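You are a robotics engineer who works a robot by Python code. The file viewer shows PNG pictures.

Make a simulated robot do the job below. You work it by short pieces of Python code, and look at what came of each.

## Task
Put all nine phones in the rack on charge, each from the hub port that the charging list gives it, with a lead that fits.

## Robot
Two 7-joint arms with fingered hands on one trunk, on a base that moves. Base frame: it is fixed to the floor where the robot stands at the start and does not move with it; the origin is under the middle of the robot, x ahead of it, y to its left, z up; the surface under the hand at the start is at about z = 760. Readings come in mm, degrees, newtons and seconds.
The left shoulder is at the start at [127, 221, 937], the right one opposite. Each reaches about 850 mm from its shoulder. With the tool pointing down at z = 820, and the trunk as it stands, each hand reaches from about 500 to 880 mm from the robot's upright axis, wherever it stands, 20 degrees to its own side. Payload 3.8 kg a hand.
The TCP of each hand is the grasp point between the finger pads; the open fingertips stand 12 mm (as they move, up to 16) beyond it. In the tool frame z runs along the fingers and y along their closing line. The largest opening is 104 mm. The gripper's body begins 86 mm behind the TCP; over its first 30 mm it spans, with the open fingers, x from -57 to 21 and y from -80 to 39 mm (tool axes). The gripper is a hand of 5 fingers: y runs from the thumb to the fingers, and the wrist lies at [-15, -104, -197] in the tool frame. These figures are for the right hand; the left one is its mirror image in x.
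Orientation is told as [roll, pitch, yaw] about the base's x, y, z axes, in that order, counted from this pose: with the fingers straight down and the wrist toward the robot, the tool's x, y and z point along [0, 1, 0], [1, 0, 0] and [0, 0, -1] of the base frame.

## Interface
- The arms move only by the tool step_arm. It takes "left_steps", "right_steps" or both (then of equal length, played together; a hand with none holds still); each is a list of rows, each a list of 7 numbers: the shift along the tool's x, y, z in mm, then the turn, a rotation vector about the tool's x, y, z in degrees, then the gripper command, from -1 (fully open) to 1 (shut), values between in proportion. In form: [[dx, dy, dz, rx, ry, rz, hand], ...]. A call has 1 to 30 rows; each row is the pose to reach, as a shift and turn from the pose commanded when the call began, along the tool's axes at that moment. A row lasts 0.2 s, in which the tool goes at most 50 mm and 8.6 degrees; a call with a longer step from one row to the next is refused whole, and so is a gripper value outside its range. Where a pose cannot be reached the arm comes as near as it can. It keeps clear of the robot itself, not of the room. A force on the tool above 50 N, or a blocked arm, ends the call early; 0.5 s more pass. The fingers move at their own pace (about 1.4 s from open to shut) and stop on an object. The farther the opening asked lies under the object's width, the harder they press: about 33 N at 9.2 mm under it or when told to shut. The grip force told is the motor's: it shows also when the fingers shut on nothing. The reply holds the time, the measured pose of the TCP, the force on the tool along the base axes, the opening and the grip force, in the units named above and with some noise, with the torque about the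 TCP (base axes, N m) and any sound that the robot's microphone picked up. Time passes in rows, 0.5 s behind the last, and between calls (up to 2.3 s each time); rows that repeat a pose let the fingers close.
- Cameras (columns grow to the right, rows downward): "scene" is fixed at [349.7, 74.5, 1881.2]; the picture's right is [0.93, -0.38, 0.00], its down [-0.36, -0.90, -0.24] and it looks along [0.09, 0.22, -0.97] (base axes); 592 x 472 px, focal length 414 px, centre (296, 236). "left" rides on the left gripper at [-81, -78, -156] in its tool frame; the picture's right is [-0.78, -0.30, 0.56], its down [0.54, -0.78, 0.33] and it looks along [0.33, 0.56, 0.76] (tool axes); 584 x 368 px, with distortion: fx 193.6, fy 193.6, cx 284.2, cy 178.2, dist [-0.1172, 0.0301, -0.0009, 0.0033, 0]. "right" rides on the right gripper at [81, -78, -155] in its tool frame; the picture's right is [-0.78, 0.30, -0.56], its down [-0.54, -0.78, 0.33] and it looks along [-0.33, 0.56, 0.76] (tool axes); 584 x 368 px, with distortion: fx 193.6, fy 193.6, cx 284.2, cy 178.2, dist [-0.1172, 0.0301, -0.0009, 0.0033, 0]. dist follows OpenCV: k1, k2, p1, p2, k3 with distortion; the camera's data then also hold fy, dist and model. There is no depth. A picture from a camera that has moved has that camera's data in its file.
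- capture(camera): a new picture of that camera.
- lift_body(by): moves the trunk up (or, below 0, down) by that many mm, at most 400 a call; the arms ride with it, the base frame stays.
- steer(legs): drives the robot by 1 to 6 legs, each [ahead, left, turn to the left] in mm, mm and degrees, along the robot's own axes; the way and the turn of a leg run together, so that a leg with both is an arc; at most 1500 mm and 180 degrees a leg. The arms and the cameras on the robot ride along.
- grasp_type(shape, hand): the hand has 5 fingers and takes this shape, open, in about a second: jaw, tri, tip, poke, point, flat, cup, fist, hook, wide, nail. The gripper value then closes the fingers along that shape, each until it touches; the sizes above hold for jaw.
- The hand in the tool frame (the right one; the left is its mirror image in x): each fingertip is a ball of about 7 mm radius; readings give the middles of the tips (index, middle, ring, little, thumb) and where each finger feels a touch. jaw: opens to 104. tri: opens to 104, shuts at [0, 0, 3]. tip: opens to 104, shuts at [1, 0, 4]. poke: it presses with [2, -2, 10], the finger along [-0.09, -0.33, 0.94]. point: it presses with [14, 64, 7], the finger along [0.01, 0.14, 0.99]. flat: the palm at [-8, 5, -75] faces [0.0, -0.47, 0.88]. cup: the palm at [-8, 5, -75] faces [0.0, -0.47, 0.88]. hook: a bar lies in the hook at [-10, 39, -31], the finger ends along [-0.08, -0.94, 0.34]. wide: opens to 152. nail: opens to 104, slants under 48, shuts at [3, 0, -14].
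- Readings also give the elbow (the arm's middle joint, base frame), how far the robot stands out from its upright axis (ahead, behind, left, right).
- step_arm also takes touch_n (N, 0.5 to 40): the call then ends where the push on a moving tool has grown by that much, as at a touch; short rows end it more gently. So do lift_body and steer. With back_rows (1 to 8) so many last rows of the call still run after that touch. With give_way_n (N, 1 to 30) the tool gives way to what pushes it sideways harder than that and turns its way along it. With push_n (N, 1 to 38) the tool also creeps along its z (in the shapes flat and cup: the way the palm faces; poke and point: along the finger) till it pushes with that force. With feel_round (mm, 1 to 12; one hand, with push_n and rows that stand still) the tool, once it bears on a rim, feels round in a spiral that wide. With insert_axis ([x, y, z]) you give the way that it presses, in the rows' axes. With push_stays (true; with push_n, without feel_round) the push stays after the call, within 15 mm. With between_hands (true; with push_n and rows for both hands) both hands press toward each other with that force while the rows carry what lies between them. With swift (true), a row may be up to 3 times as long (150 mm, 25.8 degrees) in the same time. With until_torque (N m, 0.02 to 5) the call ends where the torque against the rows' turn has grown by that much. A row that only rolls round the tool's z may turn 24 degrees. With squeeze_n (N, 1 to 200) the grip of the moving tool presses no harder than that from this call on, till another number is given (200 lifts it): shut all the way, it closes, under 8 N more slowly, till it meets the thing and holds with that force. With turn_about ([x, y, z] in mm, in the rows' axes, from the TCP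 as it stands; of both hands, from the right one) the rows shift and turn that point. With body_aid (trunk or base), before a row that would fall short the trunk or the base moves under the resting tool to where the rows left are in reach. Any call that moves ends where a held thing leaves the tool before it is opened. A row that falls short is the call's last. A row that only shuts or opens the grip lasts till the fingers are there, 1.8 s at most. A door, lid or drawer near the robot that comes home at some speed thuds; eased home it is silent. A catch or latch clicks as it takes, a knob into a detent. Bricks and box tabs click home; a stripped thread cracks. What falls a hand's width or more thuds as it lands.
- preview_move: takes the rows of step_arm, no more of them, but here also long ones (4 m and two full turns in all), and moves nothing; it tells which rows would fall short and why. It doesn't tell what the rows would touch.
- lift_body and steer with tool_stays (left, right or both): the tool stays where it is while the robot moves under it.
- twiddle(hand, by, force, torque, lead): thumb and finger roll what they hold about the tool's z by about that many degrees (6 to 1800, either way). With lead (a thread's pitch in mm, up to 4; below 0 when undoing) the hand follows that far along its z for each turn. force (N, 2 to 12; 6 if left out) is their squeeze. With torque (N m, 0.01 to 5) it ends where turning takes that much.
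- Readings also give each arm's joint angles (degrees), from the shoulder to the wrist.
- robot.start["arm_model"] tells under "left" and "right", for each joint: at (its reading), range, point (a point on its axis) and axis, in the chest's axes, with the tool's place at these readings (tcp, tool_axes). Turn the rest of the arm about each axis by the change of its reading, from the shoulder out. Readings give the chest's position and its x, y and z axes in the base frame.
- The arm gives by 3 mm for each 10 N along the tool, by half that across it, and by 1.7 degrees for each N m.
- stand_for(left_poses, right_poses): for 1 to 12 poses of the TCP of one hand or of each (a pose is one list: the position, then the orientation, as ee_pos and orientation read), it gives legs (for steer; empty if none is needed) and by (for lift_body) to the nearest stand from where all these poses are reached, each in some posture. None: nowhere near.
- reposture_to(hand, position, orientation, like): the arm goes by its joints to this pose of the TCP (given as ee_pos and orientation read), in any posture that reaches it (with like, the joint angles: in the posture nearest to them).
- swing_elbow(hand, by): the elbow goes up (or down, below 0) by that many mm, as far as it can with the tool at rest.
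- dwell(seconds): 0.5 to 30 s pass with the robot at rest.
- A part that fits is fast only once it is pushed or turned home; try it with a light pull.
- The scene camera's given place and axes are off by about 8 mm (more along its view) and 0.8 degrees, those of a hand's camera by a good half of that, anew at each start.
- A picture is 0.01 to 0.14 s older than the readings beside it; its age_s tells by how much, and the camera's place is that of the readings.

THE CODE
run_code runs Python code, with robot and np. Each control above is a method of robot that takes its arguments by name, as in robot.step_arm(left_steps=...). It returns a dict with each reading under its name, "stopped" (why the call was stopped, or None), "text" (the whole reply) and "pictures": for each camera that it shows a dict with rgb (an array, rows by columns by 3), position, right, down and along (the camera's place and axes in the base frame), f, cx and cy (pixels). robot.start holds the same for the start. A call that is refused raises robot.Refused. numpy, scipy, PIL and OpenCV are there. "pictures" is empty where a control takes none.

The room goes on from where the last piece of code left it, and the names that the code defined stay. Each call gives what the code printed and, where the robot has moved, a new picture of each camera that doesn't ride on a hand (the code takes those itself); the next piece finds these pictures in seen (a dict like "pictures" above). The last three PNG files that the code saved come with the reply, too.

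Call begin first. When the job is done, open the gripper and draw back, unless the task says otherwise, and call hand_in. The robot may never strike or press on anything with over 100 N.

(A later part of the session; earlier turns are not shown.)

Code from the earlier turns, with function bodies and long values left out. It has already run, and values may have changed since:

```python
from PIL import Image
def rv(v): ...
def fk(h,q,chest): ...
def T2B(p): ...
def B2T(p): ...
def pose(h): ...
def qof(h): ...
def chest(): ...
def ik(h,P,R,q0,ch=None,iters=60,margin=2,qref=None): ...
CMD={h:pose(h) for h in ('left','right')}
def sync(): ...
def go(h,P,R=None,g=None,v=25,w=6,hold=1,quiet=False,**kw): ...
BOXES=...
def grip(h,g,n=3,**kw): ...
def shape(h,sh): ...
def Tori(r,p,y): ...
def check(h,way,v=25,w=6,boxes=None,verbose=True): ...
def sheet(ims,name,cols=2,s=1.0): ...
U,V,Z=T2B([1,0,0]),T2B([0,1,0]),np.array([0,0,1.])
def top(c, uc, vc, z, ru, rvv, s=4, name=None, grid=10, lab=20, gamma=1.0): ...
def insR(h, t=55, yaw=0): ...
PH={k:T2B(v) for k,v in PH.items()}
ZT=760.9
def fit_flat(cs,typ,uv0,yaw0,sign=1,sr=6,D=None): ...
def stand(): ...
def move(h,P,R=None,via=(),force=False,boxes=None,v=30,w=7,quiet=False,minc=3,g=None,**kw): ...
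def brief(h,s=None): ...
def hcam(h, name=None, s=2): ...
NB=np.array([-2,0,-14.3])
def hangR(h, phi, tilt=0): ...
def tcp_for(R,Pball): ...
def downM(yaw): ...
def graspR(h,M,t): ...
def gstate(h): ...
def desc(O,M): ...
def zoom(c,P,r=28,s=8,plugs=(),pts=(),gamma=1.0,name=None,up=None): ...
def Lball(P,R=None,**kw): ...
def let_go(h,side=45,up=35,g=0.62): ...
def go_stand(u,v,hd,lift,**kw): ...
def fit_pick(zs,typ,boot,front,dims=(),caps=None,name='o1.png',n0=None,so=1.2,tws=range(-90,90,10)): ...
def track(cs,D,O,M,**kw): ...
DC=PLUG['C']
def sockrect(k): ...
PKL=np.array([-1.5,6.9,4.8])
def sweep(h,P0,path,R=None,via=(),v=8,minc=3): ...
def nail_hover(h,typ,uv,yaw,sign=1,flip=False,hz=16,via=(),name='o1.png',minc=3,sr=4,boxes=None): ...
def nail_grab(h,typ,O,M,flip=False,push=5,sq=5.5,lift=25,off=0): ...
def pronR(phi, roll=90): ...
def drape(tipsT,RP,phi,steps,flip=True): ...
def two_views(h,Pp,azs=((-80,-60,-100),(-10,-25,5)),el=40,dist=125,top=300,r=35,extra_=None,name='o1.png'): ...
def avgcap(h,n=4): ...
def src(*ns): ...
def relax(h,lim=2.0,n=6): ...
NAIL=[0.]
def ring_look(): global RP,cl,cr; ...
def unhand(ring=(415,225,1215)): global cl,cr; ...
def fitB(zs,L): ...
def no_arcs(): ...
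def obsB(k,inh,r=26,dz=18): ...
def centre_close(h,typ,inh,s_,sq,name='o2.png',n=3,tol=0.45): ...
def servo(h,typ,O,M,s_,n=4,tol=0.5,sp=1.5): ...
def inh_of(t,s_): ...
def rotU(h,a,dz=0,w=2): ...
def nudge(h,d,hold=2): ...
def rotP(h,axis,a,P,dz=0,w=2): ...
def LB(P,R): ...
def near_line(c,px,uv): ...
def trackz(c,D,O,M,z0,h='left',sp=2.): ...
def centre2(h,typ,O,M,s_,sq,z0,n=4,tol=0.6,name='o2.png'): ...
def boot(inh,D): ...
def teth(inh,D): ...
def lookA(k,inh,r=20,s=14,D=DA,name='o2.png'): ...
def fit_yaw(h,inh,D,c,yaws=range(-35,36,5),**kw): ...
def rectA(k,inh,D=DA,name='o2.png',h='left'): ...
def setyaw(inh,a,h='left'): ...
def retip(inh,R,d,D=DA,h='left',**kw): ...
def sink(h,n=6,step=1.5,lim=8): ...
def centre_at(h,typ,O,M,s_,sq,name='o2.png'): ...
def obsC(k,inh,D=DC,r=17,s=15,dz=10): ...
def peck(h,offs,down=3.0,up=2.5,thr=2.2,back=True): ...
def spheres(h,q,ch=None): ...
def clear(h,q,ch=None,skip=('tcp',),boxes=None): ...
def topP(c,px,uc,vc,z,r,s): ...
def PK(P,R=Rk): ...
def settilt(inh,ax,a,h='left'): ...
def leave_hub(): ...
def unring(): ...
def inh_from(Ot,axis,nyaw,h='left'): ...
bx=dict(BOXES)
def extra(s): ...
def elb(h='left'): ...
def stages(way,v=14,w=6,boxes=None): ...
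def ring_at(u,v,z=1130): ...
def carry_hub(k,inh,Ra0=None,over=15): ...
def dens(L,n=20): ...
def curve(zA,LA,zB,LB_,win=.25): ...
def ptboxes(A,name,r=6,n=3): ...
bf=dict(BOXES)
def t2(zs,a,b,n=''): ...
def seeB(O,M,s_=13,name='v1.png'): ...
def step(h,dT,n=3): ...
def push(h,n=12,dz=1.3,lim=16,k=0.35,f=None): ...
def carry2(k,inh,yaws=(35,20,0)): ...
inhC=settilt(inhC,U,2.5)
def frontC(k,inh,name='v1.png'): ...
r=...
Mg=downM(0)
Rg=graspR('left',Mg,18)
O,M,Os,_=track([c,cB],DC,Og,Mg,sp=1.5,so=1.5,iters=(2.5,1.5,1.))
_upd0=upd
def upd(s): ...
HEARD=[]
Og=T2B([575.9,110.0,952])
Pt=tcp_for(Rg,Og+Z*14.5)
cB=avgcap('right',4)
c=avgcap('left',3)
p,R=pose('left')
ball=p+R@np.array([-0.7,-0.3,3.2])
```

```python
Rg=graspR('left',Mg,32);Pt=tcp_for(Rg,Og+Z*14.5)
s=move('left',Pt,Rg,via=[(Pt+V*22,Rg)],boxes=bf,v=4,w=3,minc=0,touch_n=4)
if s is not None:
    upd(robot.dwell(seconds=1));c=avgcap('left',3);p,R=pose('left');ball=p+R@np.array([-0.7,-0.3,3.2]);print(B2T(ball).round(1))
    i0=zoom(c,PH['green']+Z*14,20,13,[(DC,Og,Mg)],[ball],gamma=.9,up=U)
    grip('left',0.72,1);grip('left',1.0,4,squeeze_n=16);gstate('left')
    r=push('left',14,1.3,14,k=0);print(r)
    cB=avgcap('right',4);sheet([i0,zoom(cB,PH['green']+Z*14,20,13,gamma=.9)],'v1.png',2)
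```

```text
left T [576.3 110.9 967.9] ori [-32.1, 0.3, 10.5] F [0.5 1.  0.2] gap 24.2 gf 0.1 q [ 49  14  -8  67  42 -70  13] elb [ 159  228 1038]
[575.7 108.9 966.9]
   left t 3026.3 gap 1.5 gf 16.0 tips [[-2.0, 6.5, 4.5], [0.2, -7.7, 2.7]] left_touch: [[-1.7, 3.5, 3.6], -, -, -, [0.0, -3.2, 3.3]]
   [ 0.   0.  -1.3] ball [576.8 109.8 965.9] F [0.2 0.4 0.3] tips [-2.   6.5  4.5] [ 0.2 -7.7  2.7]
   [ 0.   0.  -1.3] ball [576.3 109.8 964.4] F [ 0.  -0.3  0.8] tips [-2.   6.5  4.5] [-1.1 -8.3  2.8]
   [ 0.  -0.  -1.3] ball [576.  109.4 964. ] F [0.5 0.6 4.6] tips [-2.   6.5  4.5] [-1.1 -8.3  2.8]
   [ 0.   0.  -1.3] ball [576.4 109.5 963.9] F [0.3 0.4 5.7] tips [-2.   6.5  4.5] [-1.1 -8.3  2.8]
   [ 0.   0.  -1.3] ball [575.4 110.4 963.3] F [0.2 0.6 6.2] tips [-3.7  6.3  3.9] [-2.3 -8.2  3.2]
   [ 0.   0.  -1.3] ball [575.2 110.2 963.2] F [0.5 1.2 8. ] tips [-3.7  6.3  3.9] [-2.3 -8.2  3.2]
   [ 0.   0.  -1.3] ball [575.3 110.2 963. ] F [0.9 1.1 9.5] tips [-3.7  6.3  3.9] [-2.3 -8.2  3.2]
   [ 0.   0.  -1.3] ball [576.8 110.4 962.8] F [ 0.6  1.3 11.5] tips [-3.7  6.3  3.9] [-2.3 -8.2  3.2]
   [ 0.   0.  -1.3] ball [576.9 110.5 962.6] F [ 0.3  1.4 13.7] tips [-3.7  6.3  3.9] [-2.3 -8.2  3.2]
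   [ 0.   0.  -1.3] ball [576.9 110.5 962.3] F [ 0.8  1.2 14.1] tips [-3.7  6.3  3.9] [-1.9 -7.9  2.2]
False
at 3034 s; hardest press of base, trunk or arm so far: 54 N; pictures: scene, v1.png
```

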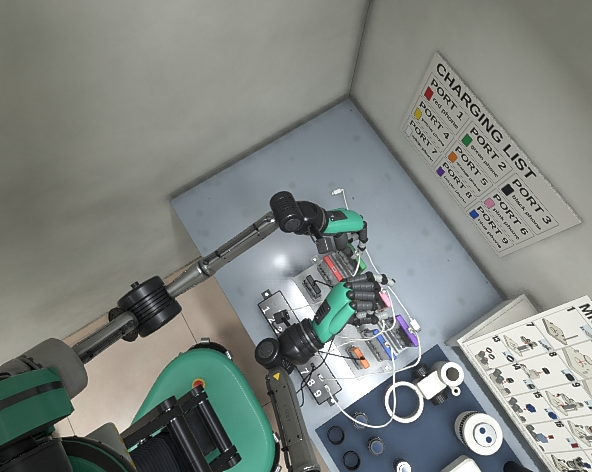

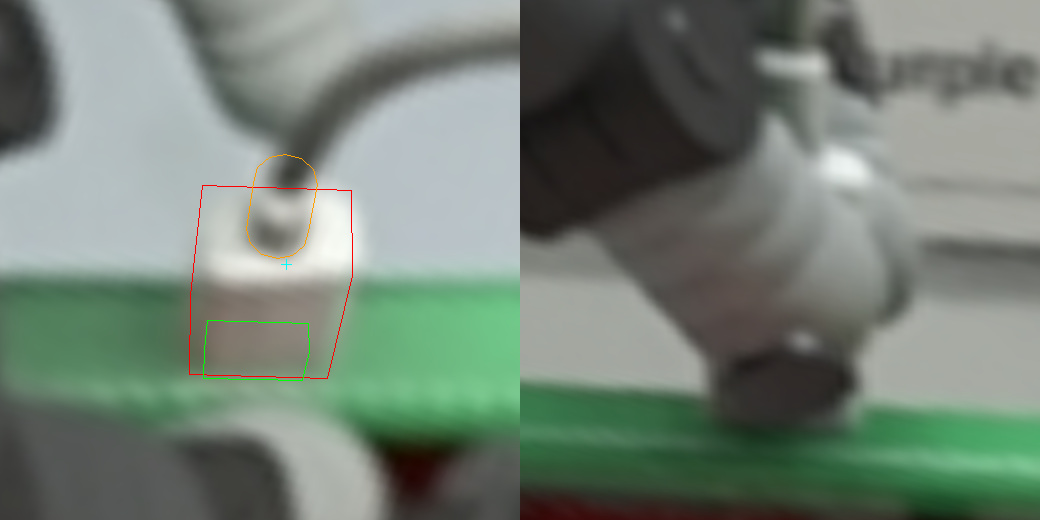

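```python
relax('left');let_go('left',side=45,up=40)
cB=avgcap('right',4);cB2=hcam('right','v2.png')
sheet([zoom(cB,PH[k]+Z*12,18,13,pts=[sockrect(k)],gamma=.9) for k in('green','pink','yellow')],'v1.png',3)
```

```text
relaxed F [ 0.3 -0.2  0.1]
left T [ 576.6  157.  1007.6] ori [-31.9, 0.1, 10.5] F [-0.5 -0.2 -0.3] gap 19.0 gf 0.0 q [ 52  18  -6  66  45 -75  11] elb [ 163  253 1060]
at 3043 s; hardest press of base, trunk or arm so far: 54 N; pictures: scene, v2.png, v1.png
```

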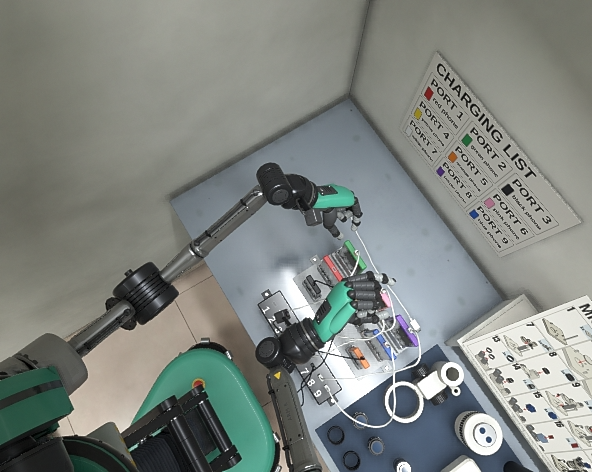

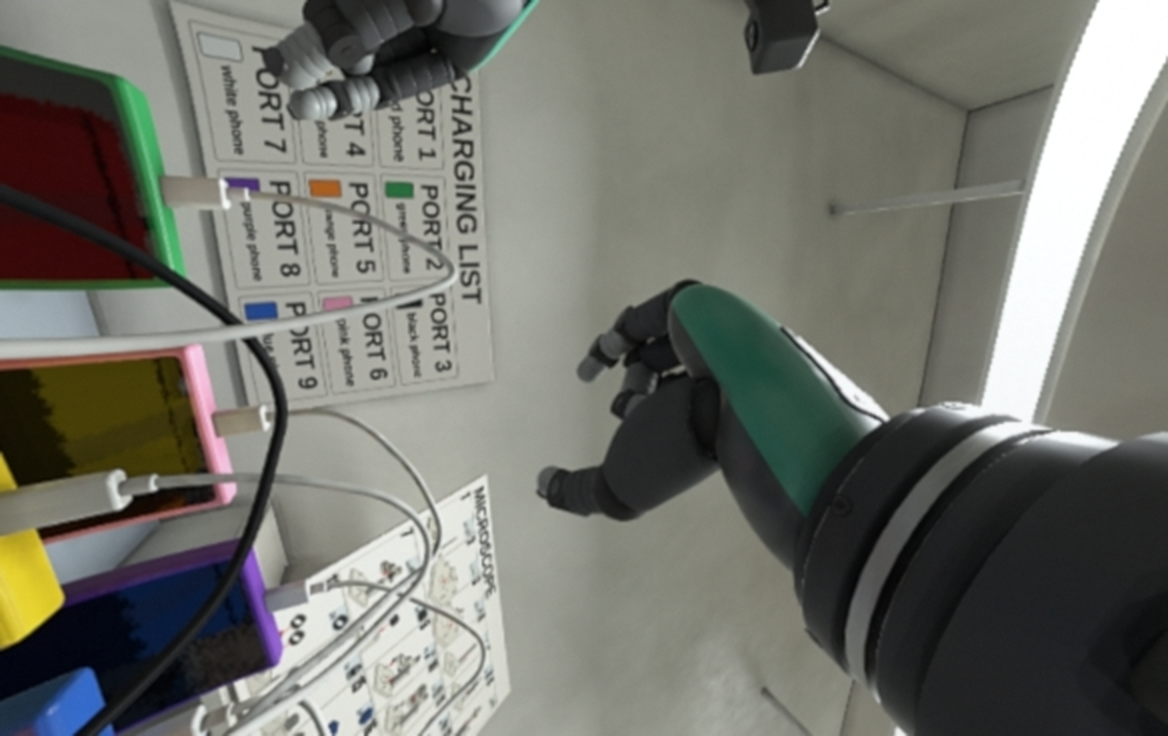

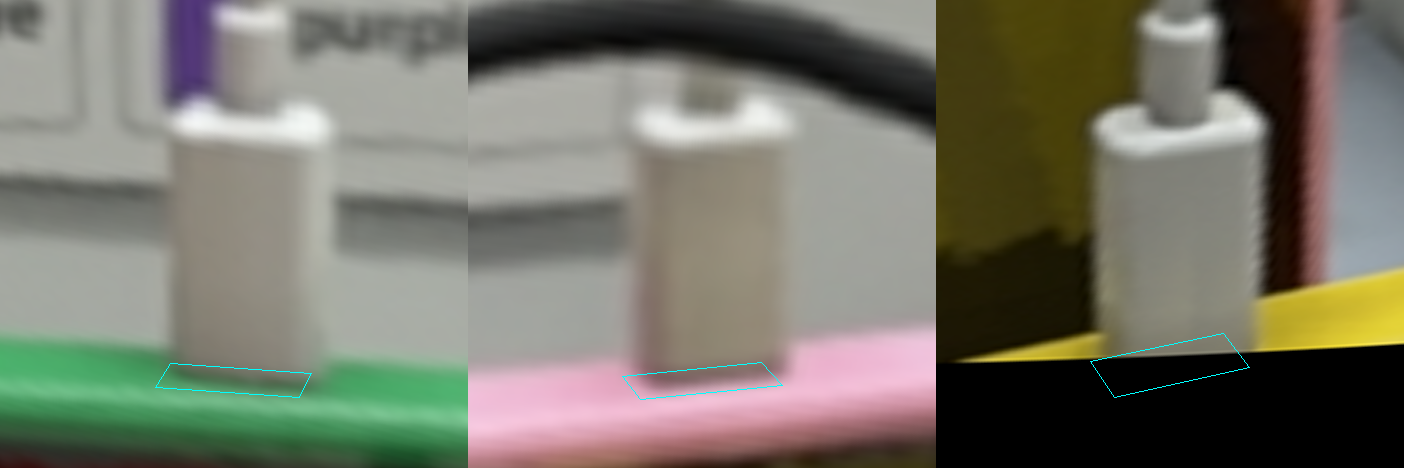

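```python
PRfront=CMD['right']
move('left',T2B([470,310,1150]),Tori(0,-25,0),via=[(T2B([560,240,1060]),CMD['left'][1])],boxes=bf)
bv=dict(bf);bv['arc2']=([430,0,960],[580,115,1075]);bv.update(ptboxes([[366,100,830],[390,60,900],[430,25,970]],'a2_',r=12))
p,R=CMD['right'];s=move('right',p+Z*130,R,boxes=bv,v=15)
s=move('right',T2B([450,-250,1350]),hangR('right',45),via=[(T2B([500,-150,1320]),Tori(0,-60,30))],boxes=bv);print(elb('right'))
```

```text
left T [ 470.   310.4 1148.6] ori [0.0, -25.2, 10.6] F [-0.3 -0.3  0.3] gap 19.0 gf 0.0 q [ 33  40   8 112  38 -79   9] elb [  66  356 1045]
right T [ 537.3   -3.8 1247.4] ori [-75.6, -36.7, 62.6] F [0.3 0.3 0.5] gap 51.1 gf 0.1 q [ 116    8 -110   91    7  -80   56] elb [ 214 -288 1317]
right T [ 450.5 -251.9 1349.7] ori [90.3, 0.1, -34.6] F [-0.8  0.2 -1.3] gap 51.1 gf 0.1 q [ 92  76 -66 128  29 -49 157] elb [  31 -553 1230]
[  30.62890758 -553.04242154 1230.5       ]
at 3053 s; hardest press of base, trunk or arm so far: 54 N; pictures: scene
```

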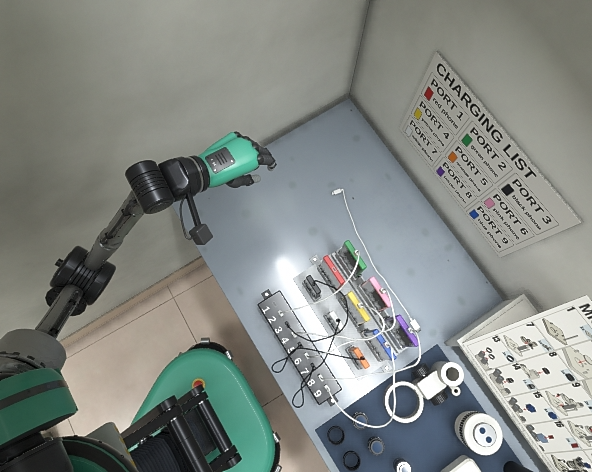

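```python
extra(upd(robot.swing_elbow(hand='right',by=-150.)));sync()
move('right',T2B([430,-300,1420]),hangR('right',35),boxes=bv);print(elb('right'))
BOXES['greenplug']=([572,103,950],[582,118,985]);bf['greenplug']=BOXES['greenplug'];bx['greenplug']=BOXES['greenplug']
bf.update({k:b for k,b in bv.items() if k.startswith(('arc2','a2_'))})
move('left',T2B([470,320,1180]),Tori(0,-25,0),boxes=bf)
print(go_stand(10,-54,0,120));print(stand(),elb());brief('left');brief('right')
R=Tori(0,0,0);s=move('left',T2B([690,350,840]),R,via=[(T2B([660,350,960]),R)],boxes=bf);print(elb())
c=avgcap('left',2);top(c,685,290,ZT+3,55,65,s=6,name='v1.png',gamma=.9);print(PKL)
```

```text
right T [ 428.5 -301.2 1419.6] ori [89.7, -0.3, -44.4] F [-0.1  0.3  0.4] gap 51.1 gf 0.0 q [ 59  46 -10 126  29 -80 122] elb [ 117 -480 1129]
[ 117.01922228 -480.36888078 1128.9       ]
left T [ 470.2  321.  1180.1] ori [-0.1, -25.1, 10.6] F [ 0.3  0.6 -0.1] gap 19.0 gf 0.0 q [ 39  41   7 110  40 -82   8] elb [  82  363 1060]
  stand now [ 10.2 -54.7   0.  120. ] [594.0, 359.0, 519.0, 396.0] [54.3, -45.5, 1093.3]
True
[ 10.21903418 -54.65869553   0.04140837 120.        ] [201.55849085 393.35565938 936.4       ]
left T [ 579.2  321.8 1056.1] ori [0.0, -25.2, 10.6] F [1.  0.7 0. ] gap 19.0 gf 0.2 q [ 41  49  11 117  47 -84  14] elb [202 393 936]
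right T [ 538.  -299.2 1295.9] ori [89.7, -0.2, -44.4] F [ 0.9 -0.4  0. ] gap 51.1 gf 0.0 q [ 68  22   4 132  18 -97 101] elb [ 325 -384  958]
left T [689.8 349.3 836.5] ori [0.0, 0.1, 10.4] F [0.3 0.  0.8] gap 19.0 gf 0.0 q [ 58  38 -16  70  41 -74  -1] elb [270 343 941]
[269.72157681 342.99055527 940.6       ]
[-1.5  6.9  4.8]
at 3064 s; hardest press of base, trunk or arm so far: 54 N; pictures: scene, v1.png
```

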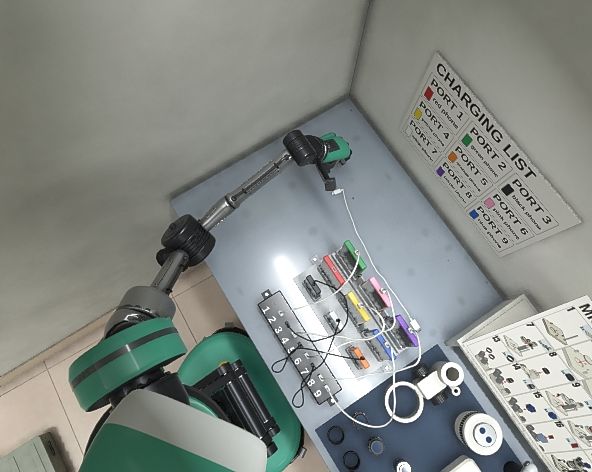

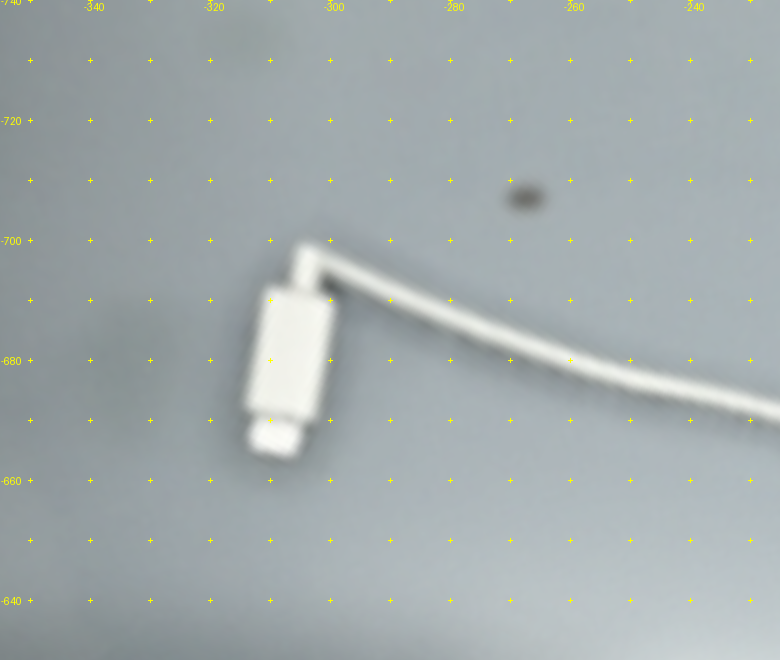

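```python
shape('left','poke')
pk=PKL;R=Tori(0,0,0)
for uv in ((668,287),(686,330)):
    q,e=ik('left',T2B([uv[0],uv[1],ZT+7])-R@pk,R,qof('left'));print(q.round(0),round(e,1),clear('left',q,boxes=bf),B2T(fk('left',q,chest())[2][3]).round(0))
sweep('left',(668,287),[(671,298),(671.5,309),(676,320.5),(686,330)],v=4);print(elb())
go('left',CMD['left'][0]+V*35+Z*15,quiet=True)
c=avgcap('left',2);top(c,695,310,ZT+3,55,65,s=6,name='v1.png',gamma=.9)
```

```text
[ 45.  37. -17.  83.  36. -70.  10.] 0.0 (25, 'cam-row3') [237. 337. 900.]
[ 49.  37. -16.  73.  39. -67.   2.] 0.0 (42, 'thumb-table') [250. 338. 913.]
  >> stopped in row 10 (left hand): touch
  ball over table 5.4 left_touch: [[-5.6, 3.9, 11.2], -, -, -, -]
  ball over table 5.6 left_touch: [[-4.5, 0.8, 10.9], -, -, -, -]
[254.08401569 344.77007262 924.7       ]
at 3076 s; hardest press of base, trunk or arm so far: 54 N; pictures: scene, v1.png
```

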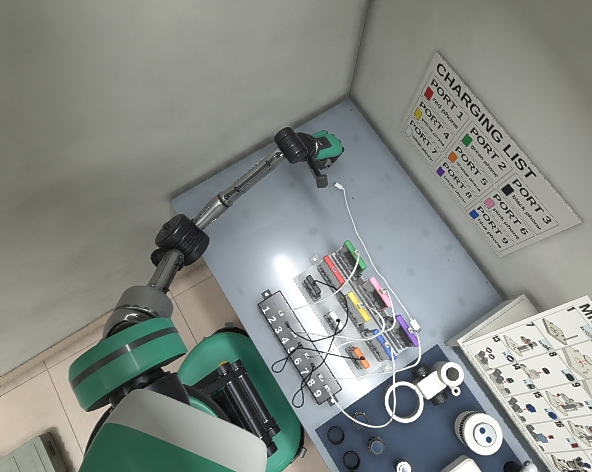

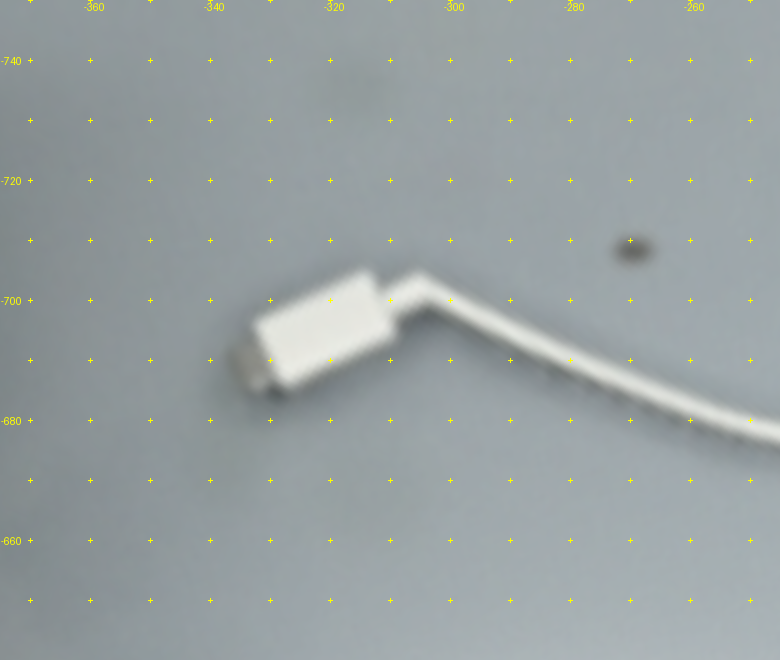

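```python
O,M=fit_flat([c],'C',(695.5,320.5),115,1,sr=4)
uv=B2T(O-M[:,0]*DC['L']/2)[:2];yaw=np.degrees(np.arctan2(*B2T(M[:,0])[1::-1]));NAIL[0]=0
O,M=nail_hover('left','C',uv,yaw,flip=True,name='v1.png',boxes=bf);print(elb())
if O is not None and np.linalg.norm(B2T(O-M[:,0]*DC['L']/2)[:2]-uv)<3.5 and elb()[2]>880:
    ok=nail_grab('left','C',O,M,flip=True);print(ok,elb())
    c=hcam('left');p,R=pose('left');zoom(c,p+R@NB,35,8,gamma=.8,name='v2.png')
```

```text
fit C centre [694.9 320.9] yaw 115.7 score 5.22
left T [677.4 326.4 770.5] ori [-0.1, -3.4, 35.9] F [-0.6  1.   0.1] gap 22.6 gf 0.0 q [ 46  34 -18  81  17 -72  35] elb [246 323 895]
  fit C centre [694.6 320.3] yaw 113.2 score 4.59
[245.71927316 323.23379898 895.1       ]
   left t 3087.3 gap 7.3 gf 4.8 tips [[-3.4, 9.1, -14.6], [-3.2, -12.9, -16.3]] left_touch: [[-4.2, 4.2, -10.5], -, -, -, [-1.1, -7.8, -12.9]]
   left t 3089.4 gap 5.7 gf 4.0 tips [[-3.4, 9.1, -14.6], [-1.1, -13.2, -15.3]] left_touch: [[-1.5, 3.2, -9.8], -, -, -, [-1.1, -7.7, -8.2]]
True [259.65524463 315.565768   904.6       ]
at 3089 s; hardest press of base, trunk or arm so far: 54 N; pictures: scene, v1.png, v2.png
```

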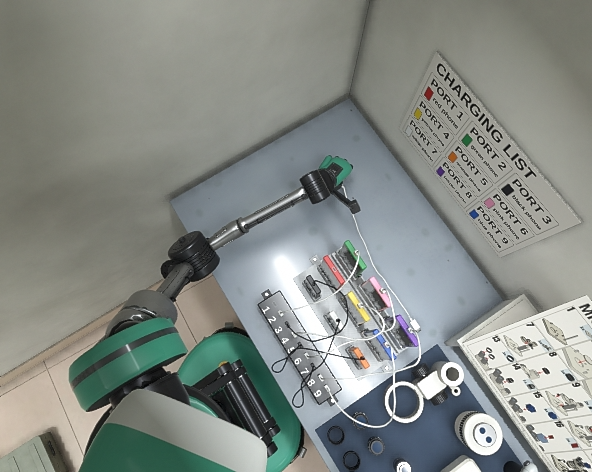

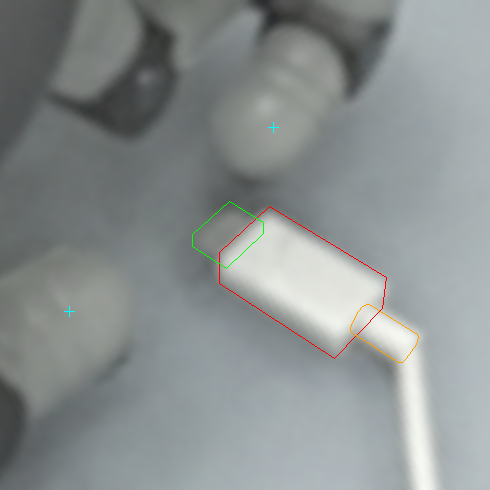

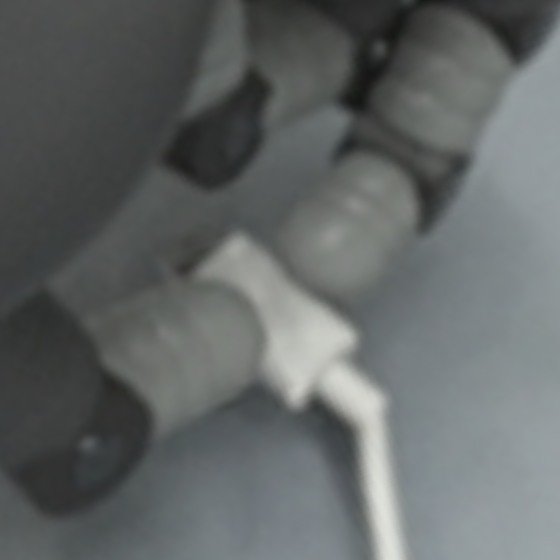

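```python
way=[LB([705,310,900],insR('left',15,95)),LB([715,300,1030],insR('left',35,70)),LB([720,300,1150],insR('left',50,40)),LB([710,310,1240],insR('left',70,20))]
check('left',way,boxes=bf)
ok=stages(way[:3],boxes=bf);print(ok,elb());c=hcam('left','v1.png')
```

```text
check 22 rows ikerr 0.0 margin 30 (44, 'cam-arc2') arm 420 q [ 90.  42. -20.  76.  63. -70. -84.] | every row is in reach
left T [705.3 315.3 883.9] ori [15.1, 0.0, 15.4] F [-0.4  0.4 -0.7] gap 5.6 gf 3.4 q [ 65  33 -25  75  22 -83   9] elb [302 317 956]
left T [ 717.6  310.7 1020.7] ori [34.9, -0.2, -9.5] F [ 0.6 -0.2 -0.1] gap 6.2 gf 2.9 q [ 78  36 -30  79  27 -85 -19] elb [ 320  322 1008]
left T [ 728.6  309.  1144.8] ori [50.1, -0.2, -39.7] F [-0.6  0.4 -0.3] gap 6.3 gf 3.5 q [ 88  39 -27  77  47 -78 -55] elb [ 320  340 1052]
True [ 320.03961373  339.5634339  1052.2       ]
at 3097 s; hardest press of base, trunk or arm so far: 54 N; pictures: scene, v1.png
```

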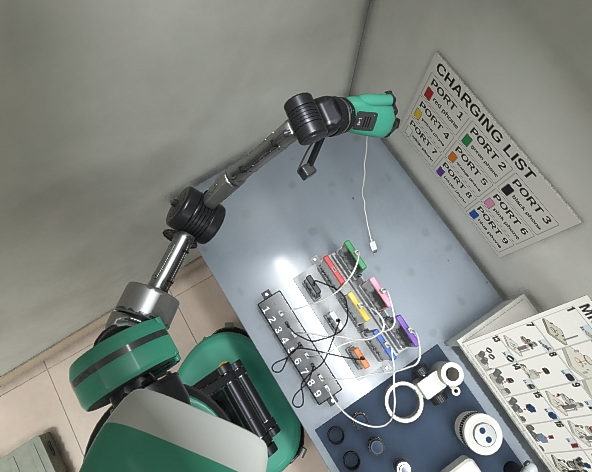

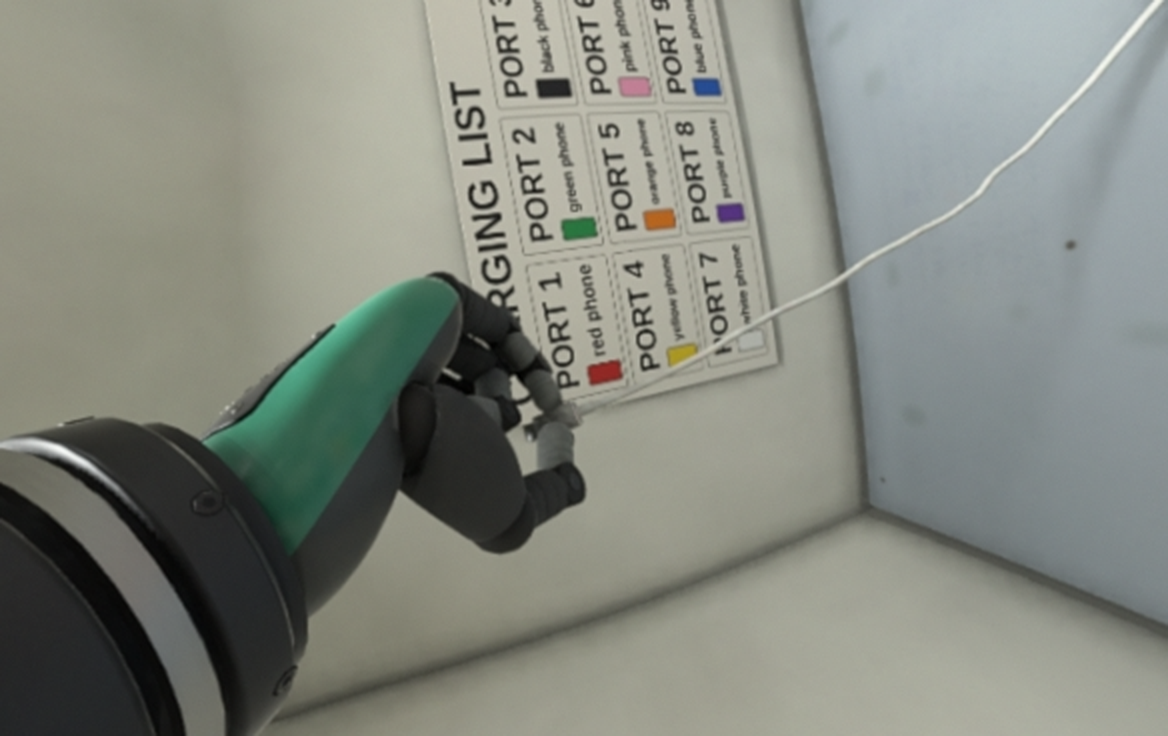

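```python
ok=stages([way[3],LB([650,350,1245],insR('left',70,20))],v=10,boxes=bf);print(ok,elb())
if ok:
    print(go_stand(-97,-56,0,250));print(stand(),elb());gstate('left')
    Lball([474,230,1290],pronR(10),v=14)
    RP=hangR('right',60)
    s=move('right',T2B([420,-100,1220]),RP,boxes=bf);print(elb('right'))
    ring_look();sheet([Image.open('o1.png')],'v1.png',1)
```

```text
left T [ 722.5  314.6 1237.1] ori [69.9, 0.1, -59.3] F [ 0.4  1.1 -0.4] gap 6.3 gf 3.3 q [ 90  42 -20  76  63 -71 -84] elb [ 307  357 1063]
left T [ 662.4  354.5 1241.2] ori [69.9, 0.2, -59.4] F [-0.6  0.7 -0.2] gap 6.3 gf 3.4 q [ 84  51 -12  86  70 -75 -83] elb [ 272  392 1051]
True [ 272.40914872  391.51330207 1050.7       ]
  stand now [-94.5 -57.1  -0.  251. ] [655.0, 391.0, 493.0, 335.0] [-89.5, -74.7, 1230.4]
True
[-94.49430818 -57.14073073  -0.01342804 251.        ] [ 144.81216491  368.68372203 1198.7       ]
   left t 3105.7 gap 6.3 gf 3.2 tips [[-3.6, 9.0, -12.9], [-1.1, -13.2, -15.3]] left_touch: [[-1.5, 5.0, -11.6], -, -, -, [-1.0, -8.3, -8.4]]
left T [ 486.3  232.5 1293. ] ori [89.9, -0.1, -69.4] F [0.4 0.7 0. ] gap 6.3 gf 3.2 q [ 33  49   3 118  66 -47 -89] elb [  55  387 1075]
right T [ 419.9 -101.2 1219.4] ori [89.8, -0.2, -19.5] F [-0.3  0.1  0.6] gap 51.1 gf 0.1 q [ 20  13 -16 134  12 -54  99] elb [  43 -337  961]
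[  42.88658465 -336.55103752  961.1       ]
right T [ 447.   171.7 1129.5] ori [89.8, -0.3, -19.5] F [-0.3 -0.5  0.3] gap 67.0 gf 0.1 q [ 42  -4 -60  92 -36 -50 149] elb [ 130 -232 1012]
at 3118 s; hardest press of base, trunk or arm so far: 54 N; pictures: scene, o1.png, v1.png
```

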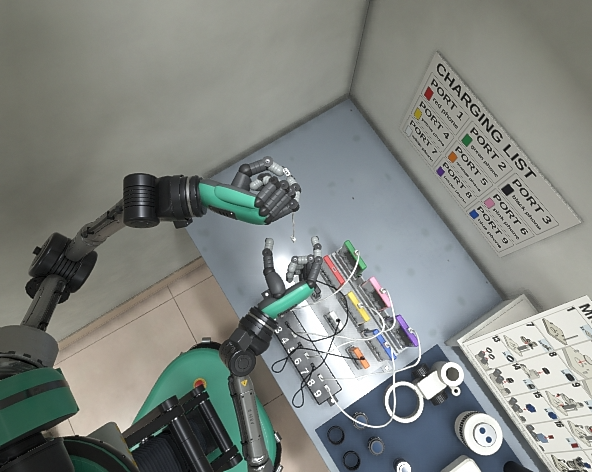

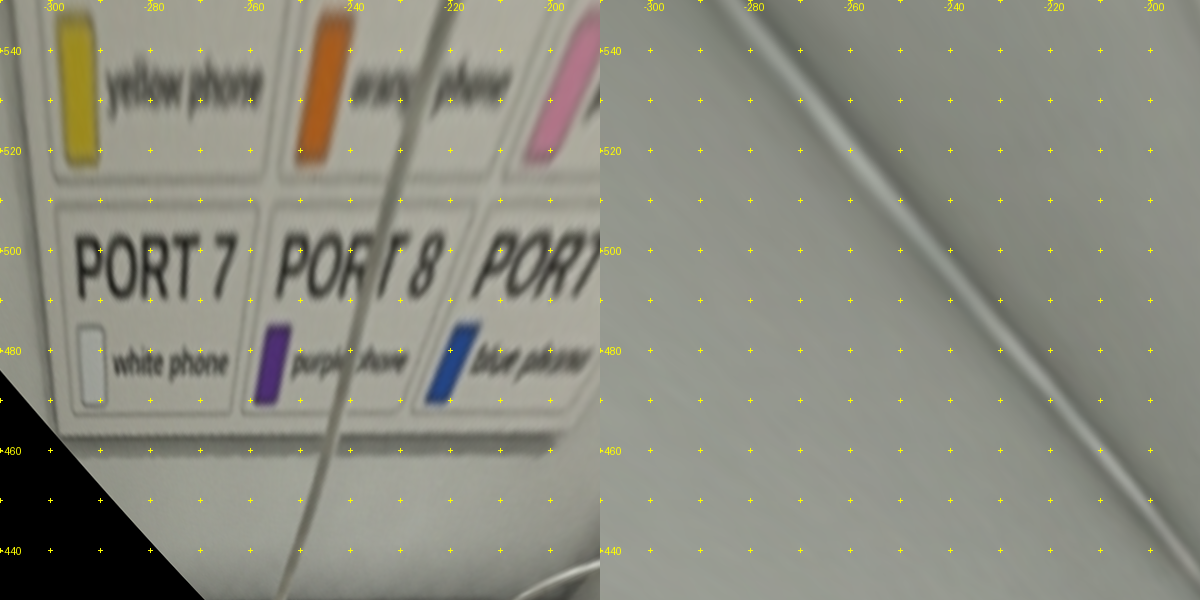

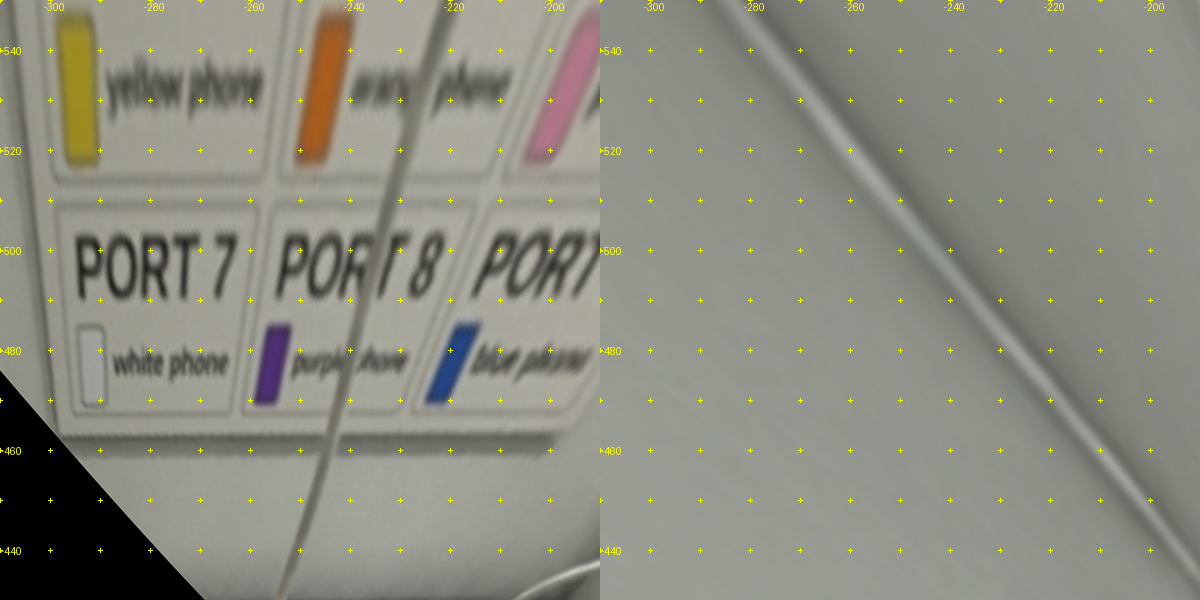

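```python
ok=ring_at(492.5,237);print(ok)
cl=hcam('left');p,R=pose('right');sheet([Image.open('o1.png'),zoom(cl,p-R[:,2]*10,50,5,up=R[:,1])],'v1.png')
```

```text
right T [ 501.8  251.7 1127.7] ori [89.8, -0.3, -19.5] F [-0.4  0.5 -0.7] gap 67.0 gf 0.0 q [ 64 -17 -72  59 -33 -47 172] elb [ 178 -166 1099]
   right t 3123.5 gap 0.3 gf 3.1 tips [[1.2, 4.3, 4.3], [-0.4, -8.2, 3.6]] None
True
at 3124 s; hardest press of base, trunk or arm so far: 54 N; pictures: scene, o1.png, v1.png
```

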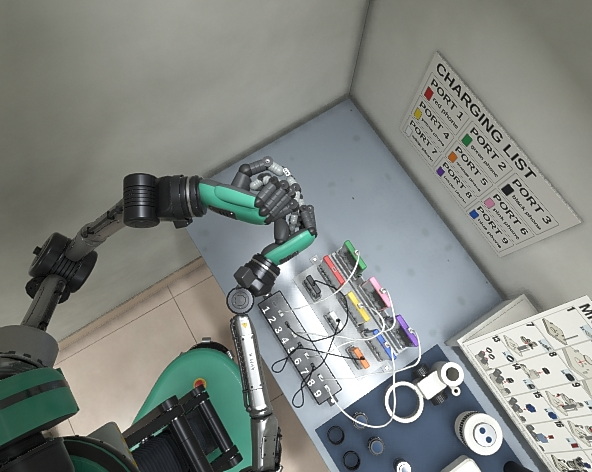

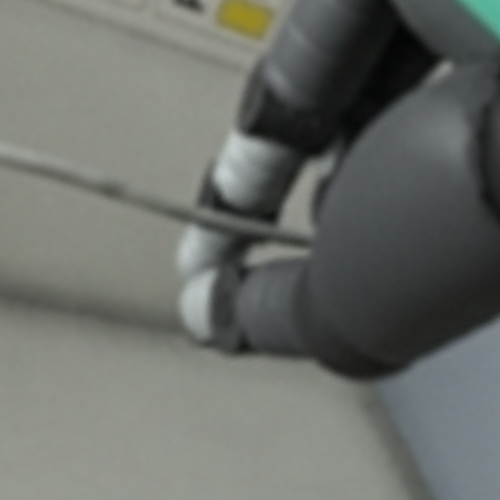

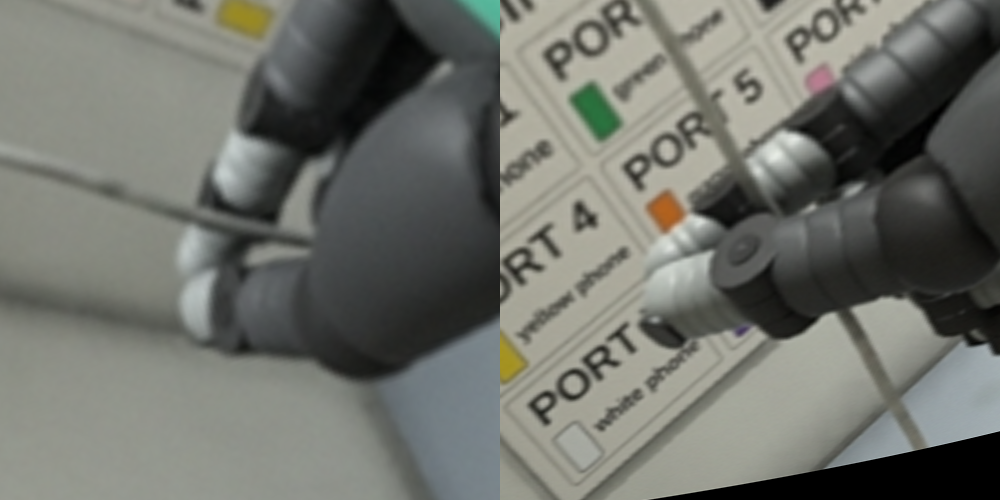

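```python
ok=drape([460,180,1140],RP,-30,[(60,125,60),(115,50,15),(110,-40,-30),(42,-100,-75)]);print(ok);gstate('left')
c=hcam('left','v1.png')
```

```text
left T [ 500.   225.  1268.3] ori [90.3, -30.1, -109.9] F [-0.3  0.3  1. ] gap 6.3 gf 3.5 q [  43   32   10   82  120  -70 -122] elb [ 114  323 1057]
right T [ 461.1  182.2 1138.1] ori [89.7, -0.2, -19.5] F [ 0.1  0.3 -0.6] gap 0.3 gf 2.8 q [ 61   0 -74  88 -27 -57 166] elb [ 185 -251 1073]
  hands apart 142 max 158
left T [ 530.6  274.7 1190.5] ori [89.4, -74.8, -108.6] F [ 0.2 -0.1 -1. ] gap 6.3 gf 3.2 q [  32   21   18   77  129  -57 -105] elb [  91  277 1003]
right T [ 459.5  177.9 1140.5] ori [90.2, -0.2, -19.4] F [ 0.7  0.2 -0.1] gap 0.3 gf 3.0 q [ 57   0 -71  89 -29 -56 163] elb [ 179 -247 1060]
  hands apart 130 max 136
left T [ 530.3  271.2 1098. ] ori [-89.2, -60.2, 70.3] F [0.2 0.2 0.1] gap 6.3 gf 3.2 q [ 17  10  18  87 135 -31 -83] elb [ 30 226 958]
right T [ 459.6  178.1 1140.8] ori [90.2, -0.2, -19.4] F [ 0.3  0.4 -0.2] gap 0.3 gf 2.8 q [ 57   0 -71  89 -28 -56 162] elb [ 179 -247 1060]
  hands apart 124 max 123
left T [ 492.   208.  1039.8] ori [-90.1, -15.1, 70.2] F [-0.2 -0.7 -0.4] gap 6.3 gf 3.3 q [  0  12   2 109 141  10 -52] elb [-49 228 940]
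right T [ 459.6  178.1 1140.5] ori [90.2, -0.2, -19.4] F [-0.5 -0.6 -0.7] gap 0.3 gf 3.3 q [ 57   0 -71  89 -29 -56 163] elb [ 179 -247 1060]
  hands apart 110 max 117
True
   left t 3132.4 gap 6.3 gf 3.3 tips [[-3.6, 9.0, -12.9], [-2.1, -12.9, -15.6]] left_touch: [[-2.0, 3.7, -10.3], -, -, -, [-0.4, -7.8, -8.7]]
at 3132 s; hardest press of base, trunk or arm so far: 54 N; pictures: scene, v1.png
```

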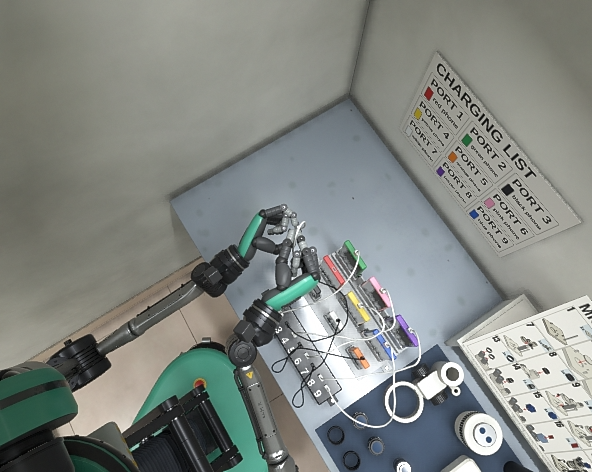

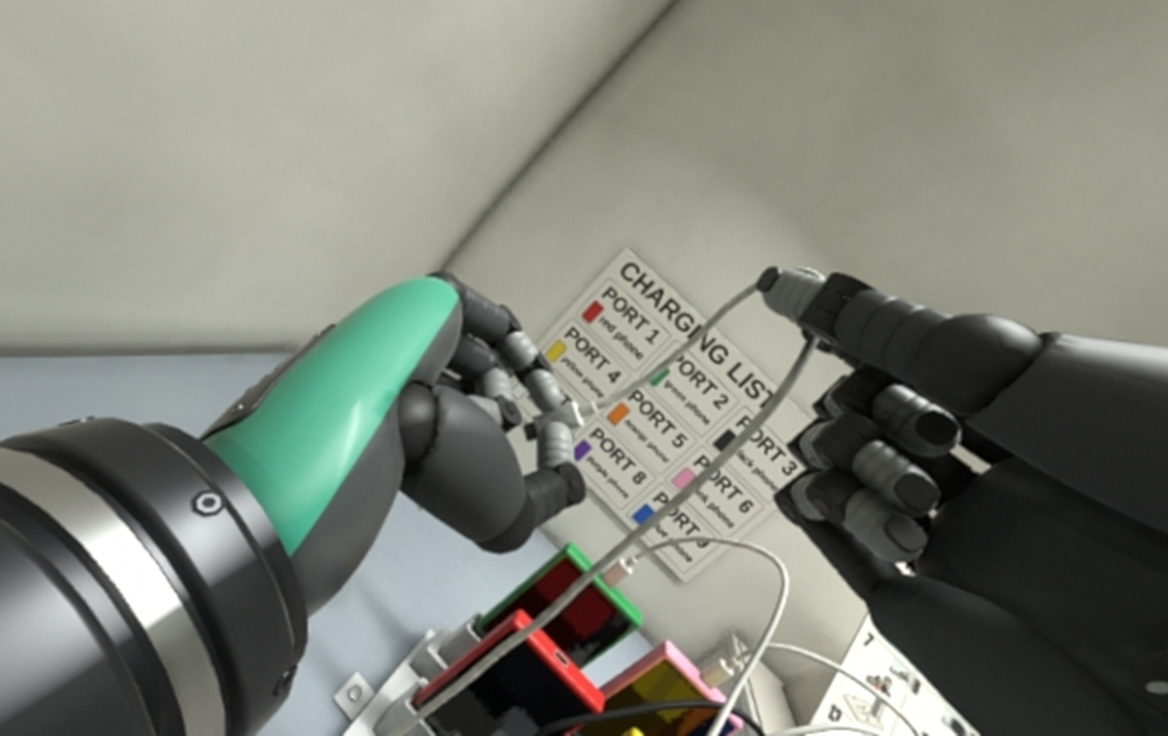

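```python
unhand()
zs=two_views('left',T2B([400,205,922]),extra_={k:bx[k] for k in('arc2','arc3','arc4')},name='v1.png')
```

```text
right T [ 429.4  168.5 1215.3] ori [90.2, -0.2, -19.4] F [ 0.2 -0.1 -0.7] gap 0.3 gf 3.0 q [ 60   0 -66  99 -20 -64 152] elb [ 188 -251 1074]
left T [370.3 321.2 989.5] ori [-24.9, 0.0, -9.6] F [ 0.2  0.2 -0.6] gap 29.1 gf 0.0 q [ 14  54  11  93  87 -82 -11] elb [  -8  401 1064]
right T [ 414.2  224.2 1216. ] ori [90.2, -0.1, -19.6] F [ 0.2  0.9 -1.1] gap 0.3 gf 2.8 q [ 73  -6 -78  90 -16 -70 166] elb [ 206 -217 1135]
   view (-80, 40, 125, (480, 120))
   view (-10, 40, 125, (390, 160))
at 3154 s; hardest press of base, trunk or arm so far: 54 N; pictures: scene, o2.png, v1.png
```

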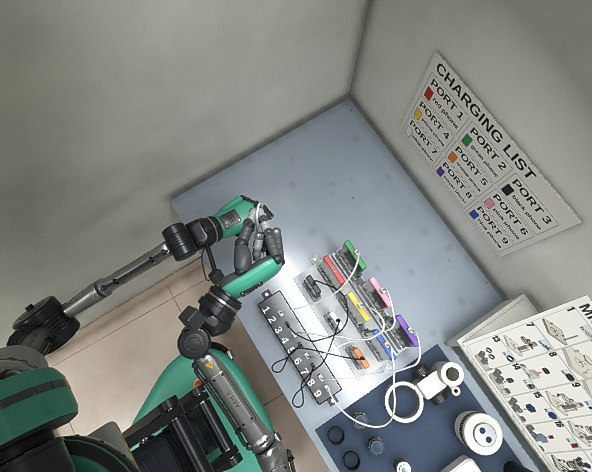

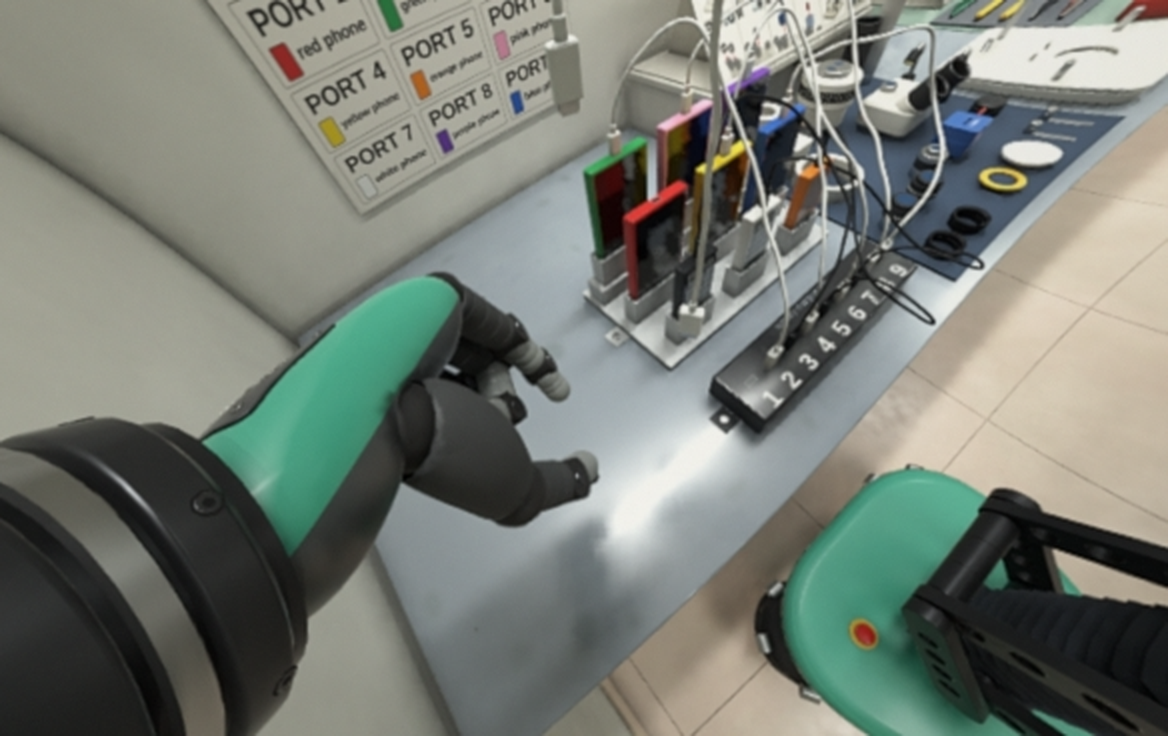

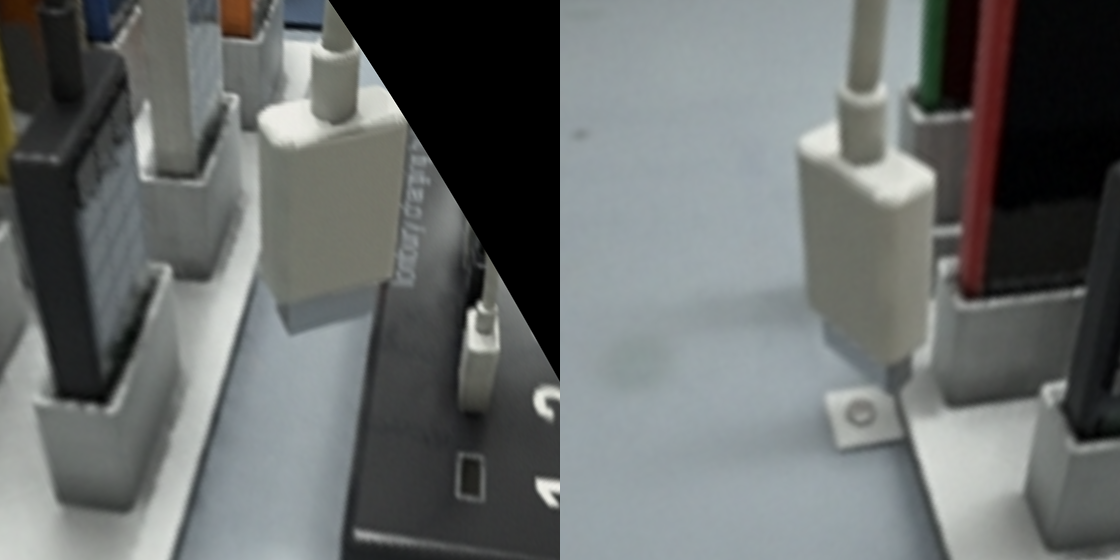

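```python
O,M=fit_pick(zs,'A',[(336,48),(302,93)],[(329,277),(306,330)],name='v1.png');print(B2T(M.T).round(2))
```

```text
length 32.6 model 31.7
  q [4.83, 4.81, 4.81, 4.36]
  track inl 0.53 offs [0.7 0.8] moved 0.4 [-0.2  0.4 -0. ] {}
  plug O [394.  202.8 921.8] axis [ 0.005 -0.04  -0.999] normal yaw -63.7
[[ 0.   -0.04 -1.  ]
 [ 0.9   0.44 -0.01]
 [ 0.44 -0.9   0.04]]
at 3154 s; hardest press of base, trunk or arm so far: 54 N; pictures: v1.png
```

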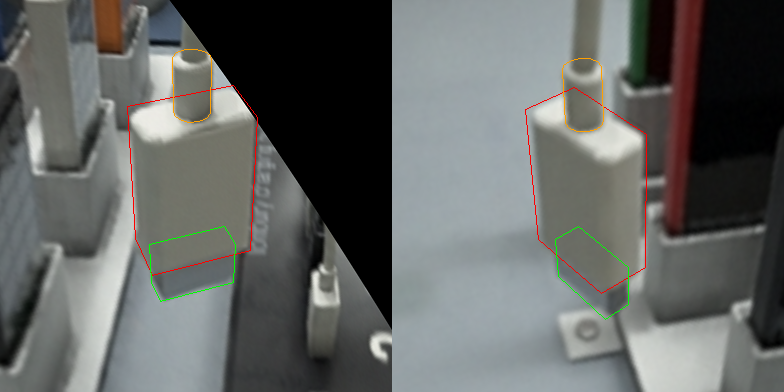

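```python
c0=T2B([394,203,0]);p,R=CMD['right'];c0[2]=p[2];Q=rv(Z*35)
move('right',c0+Q@(p-c0),Q@R,boxes=bf,v=4,w=2);upd(robot.dwell(seconds=3))
zs=two_views('left',T2B([394,203,934]),azs=((-10,-25,5),(-80,-60,-100)),extra_={k:bx[k] for k in('arc2','arc3','arc4')},name='v1.png')
```

```text
right T [ 398.2  231.4 1214.6] ori [90.4, 0.1, 15.2] F [ 0.1  0.5 -0.6] gap 0.3 gf 3.1 q [ 75   7 -75  90  10 -23 149] elb [ 220 -284 1141]
   view (-10, 40, 125, (390, 160))
   view (-80, 40, 125, (480, 120))
at 3163 s; hardest press of base, trunk or arm so far: 54 N; pictures: scene, v1.png
```

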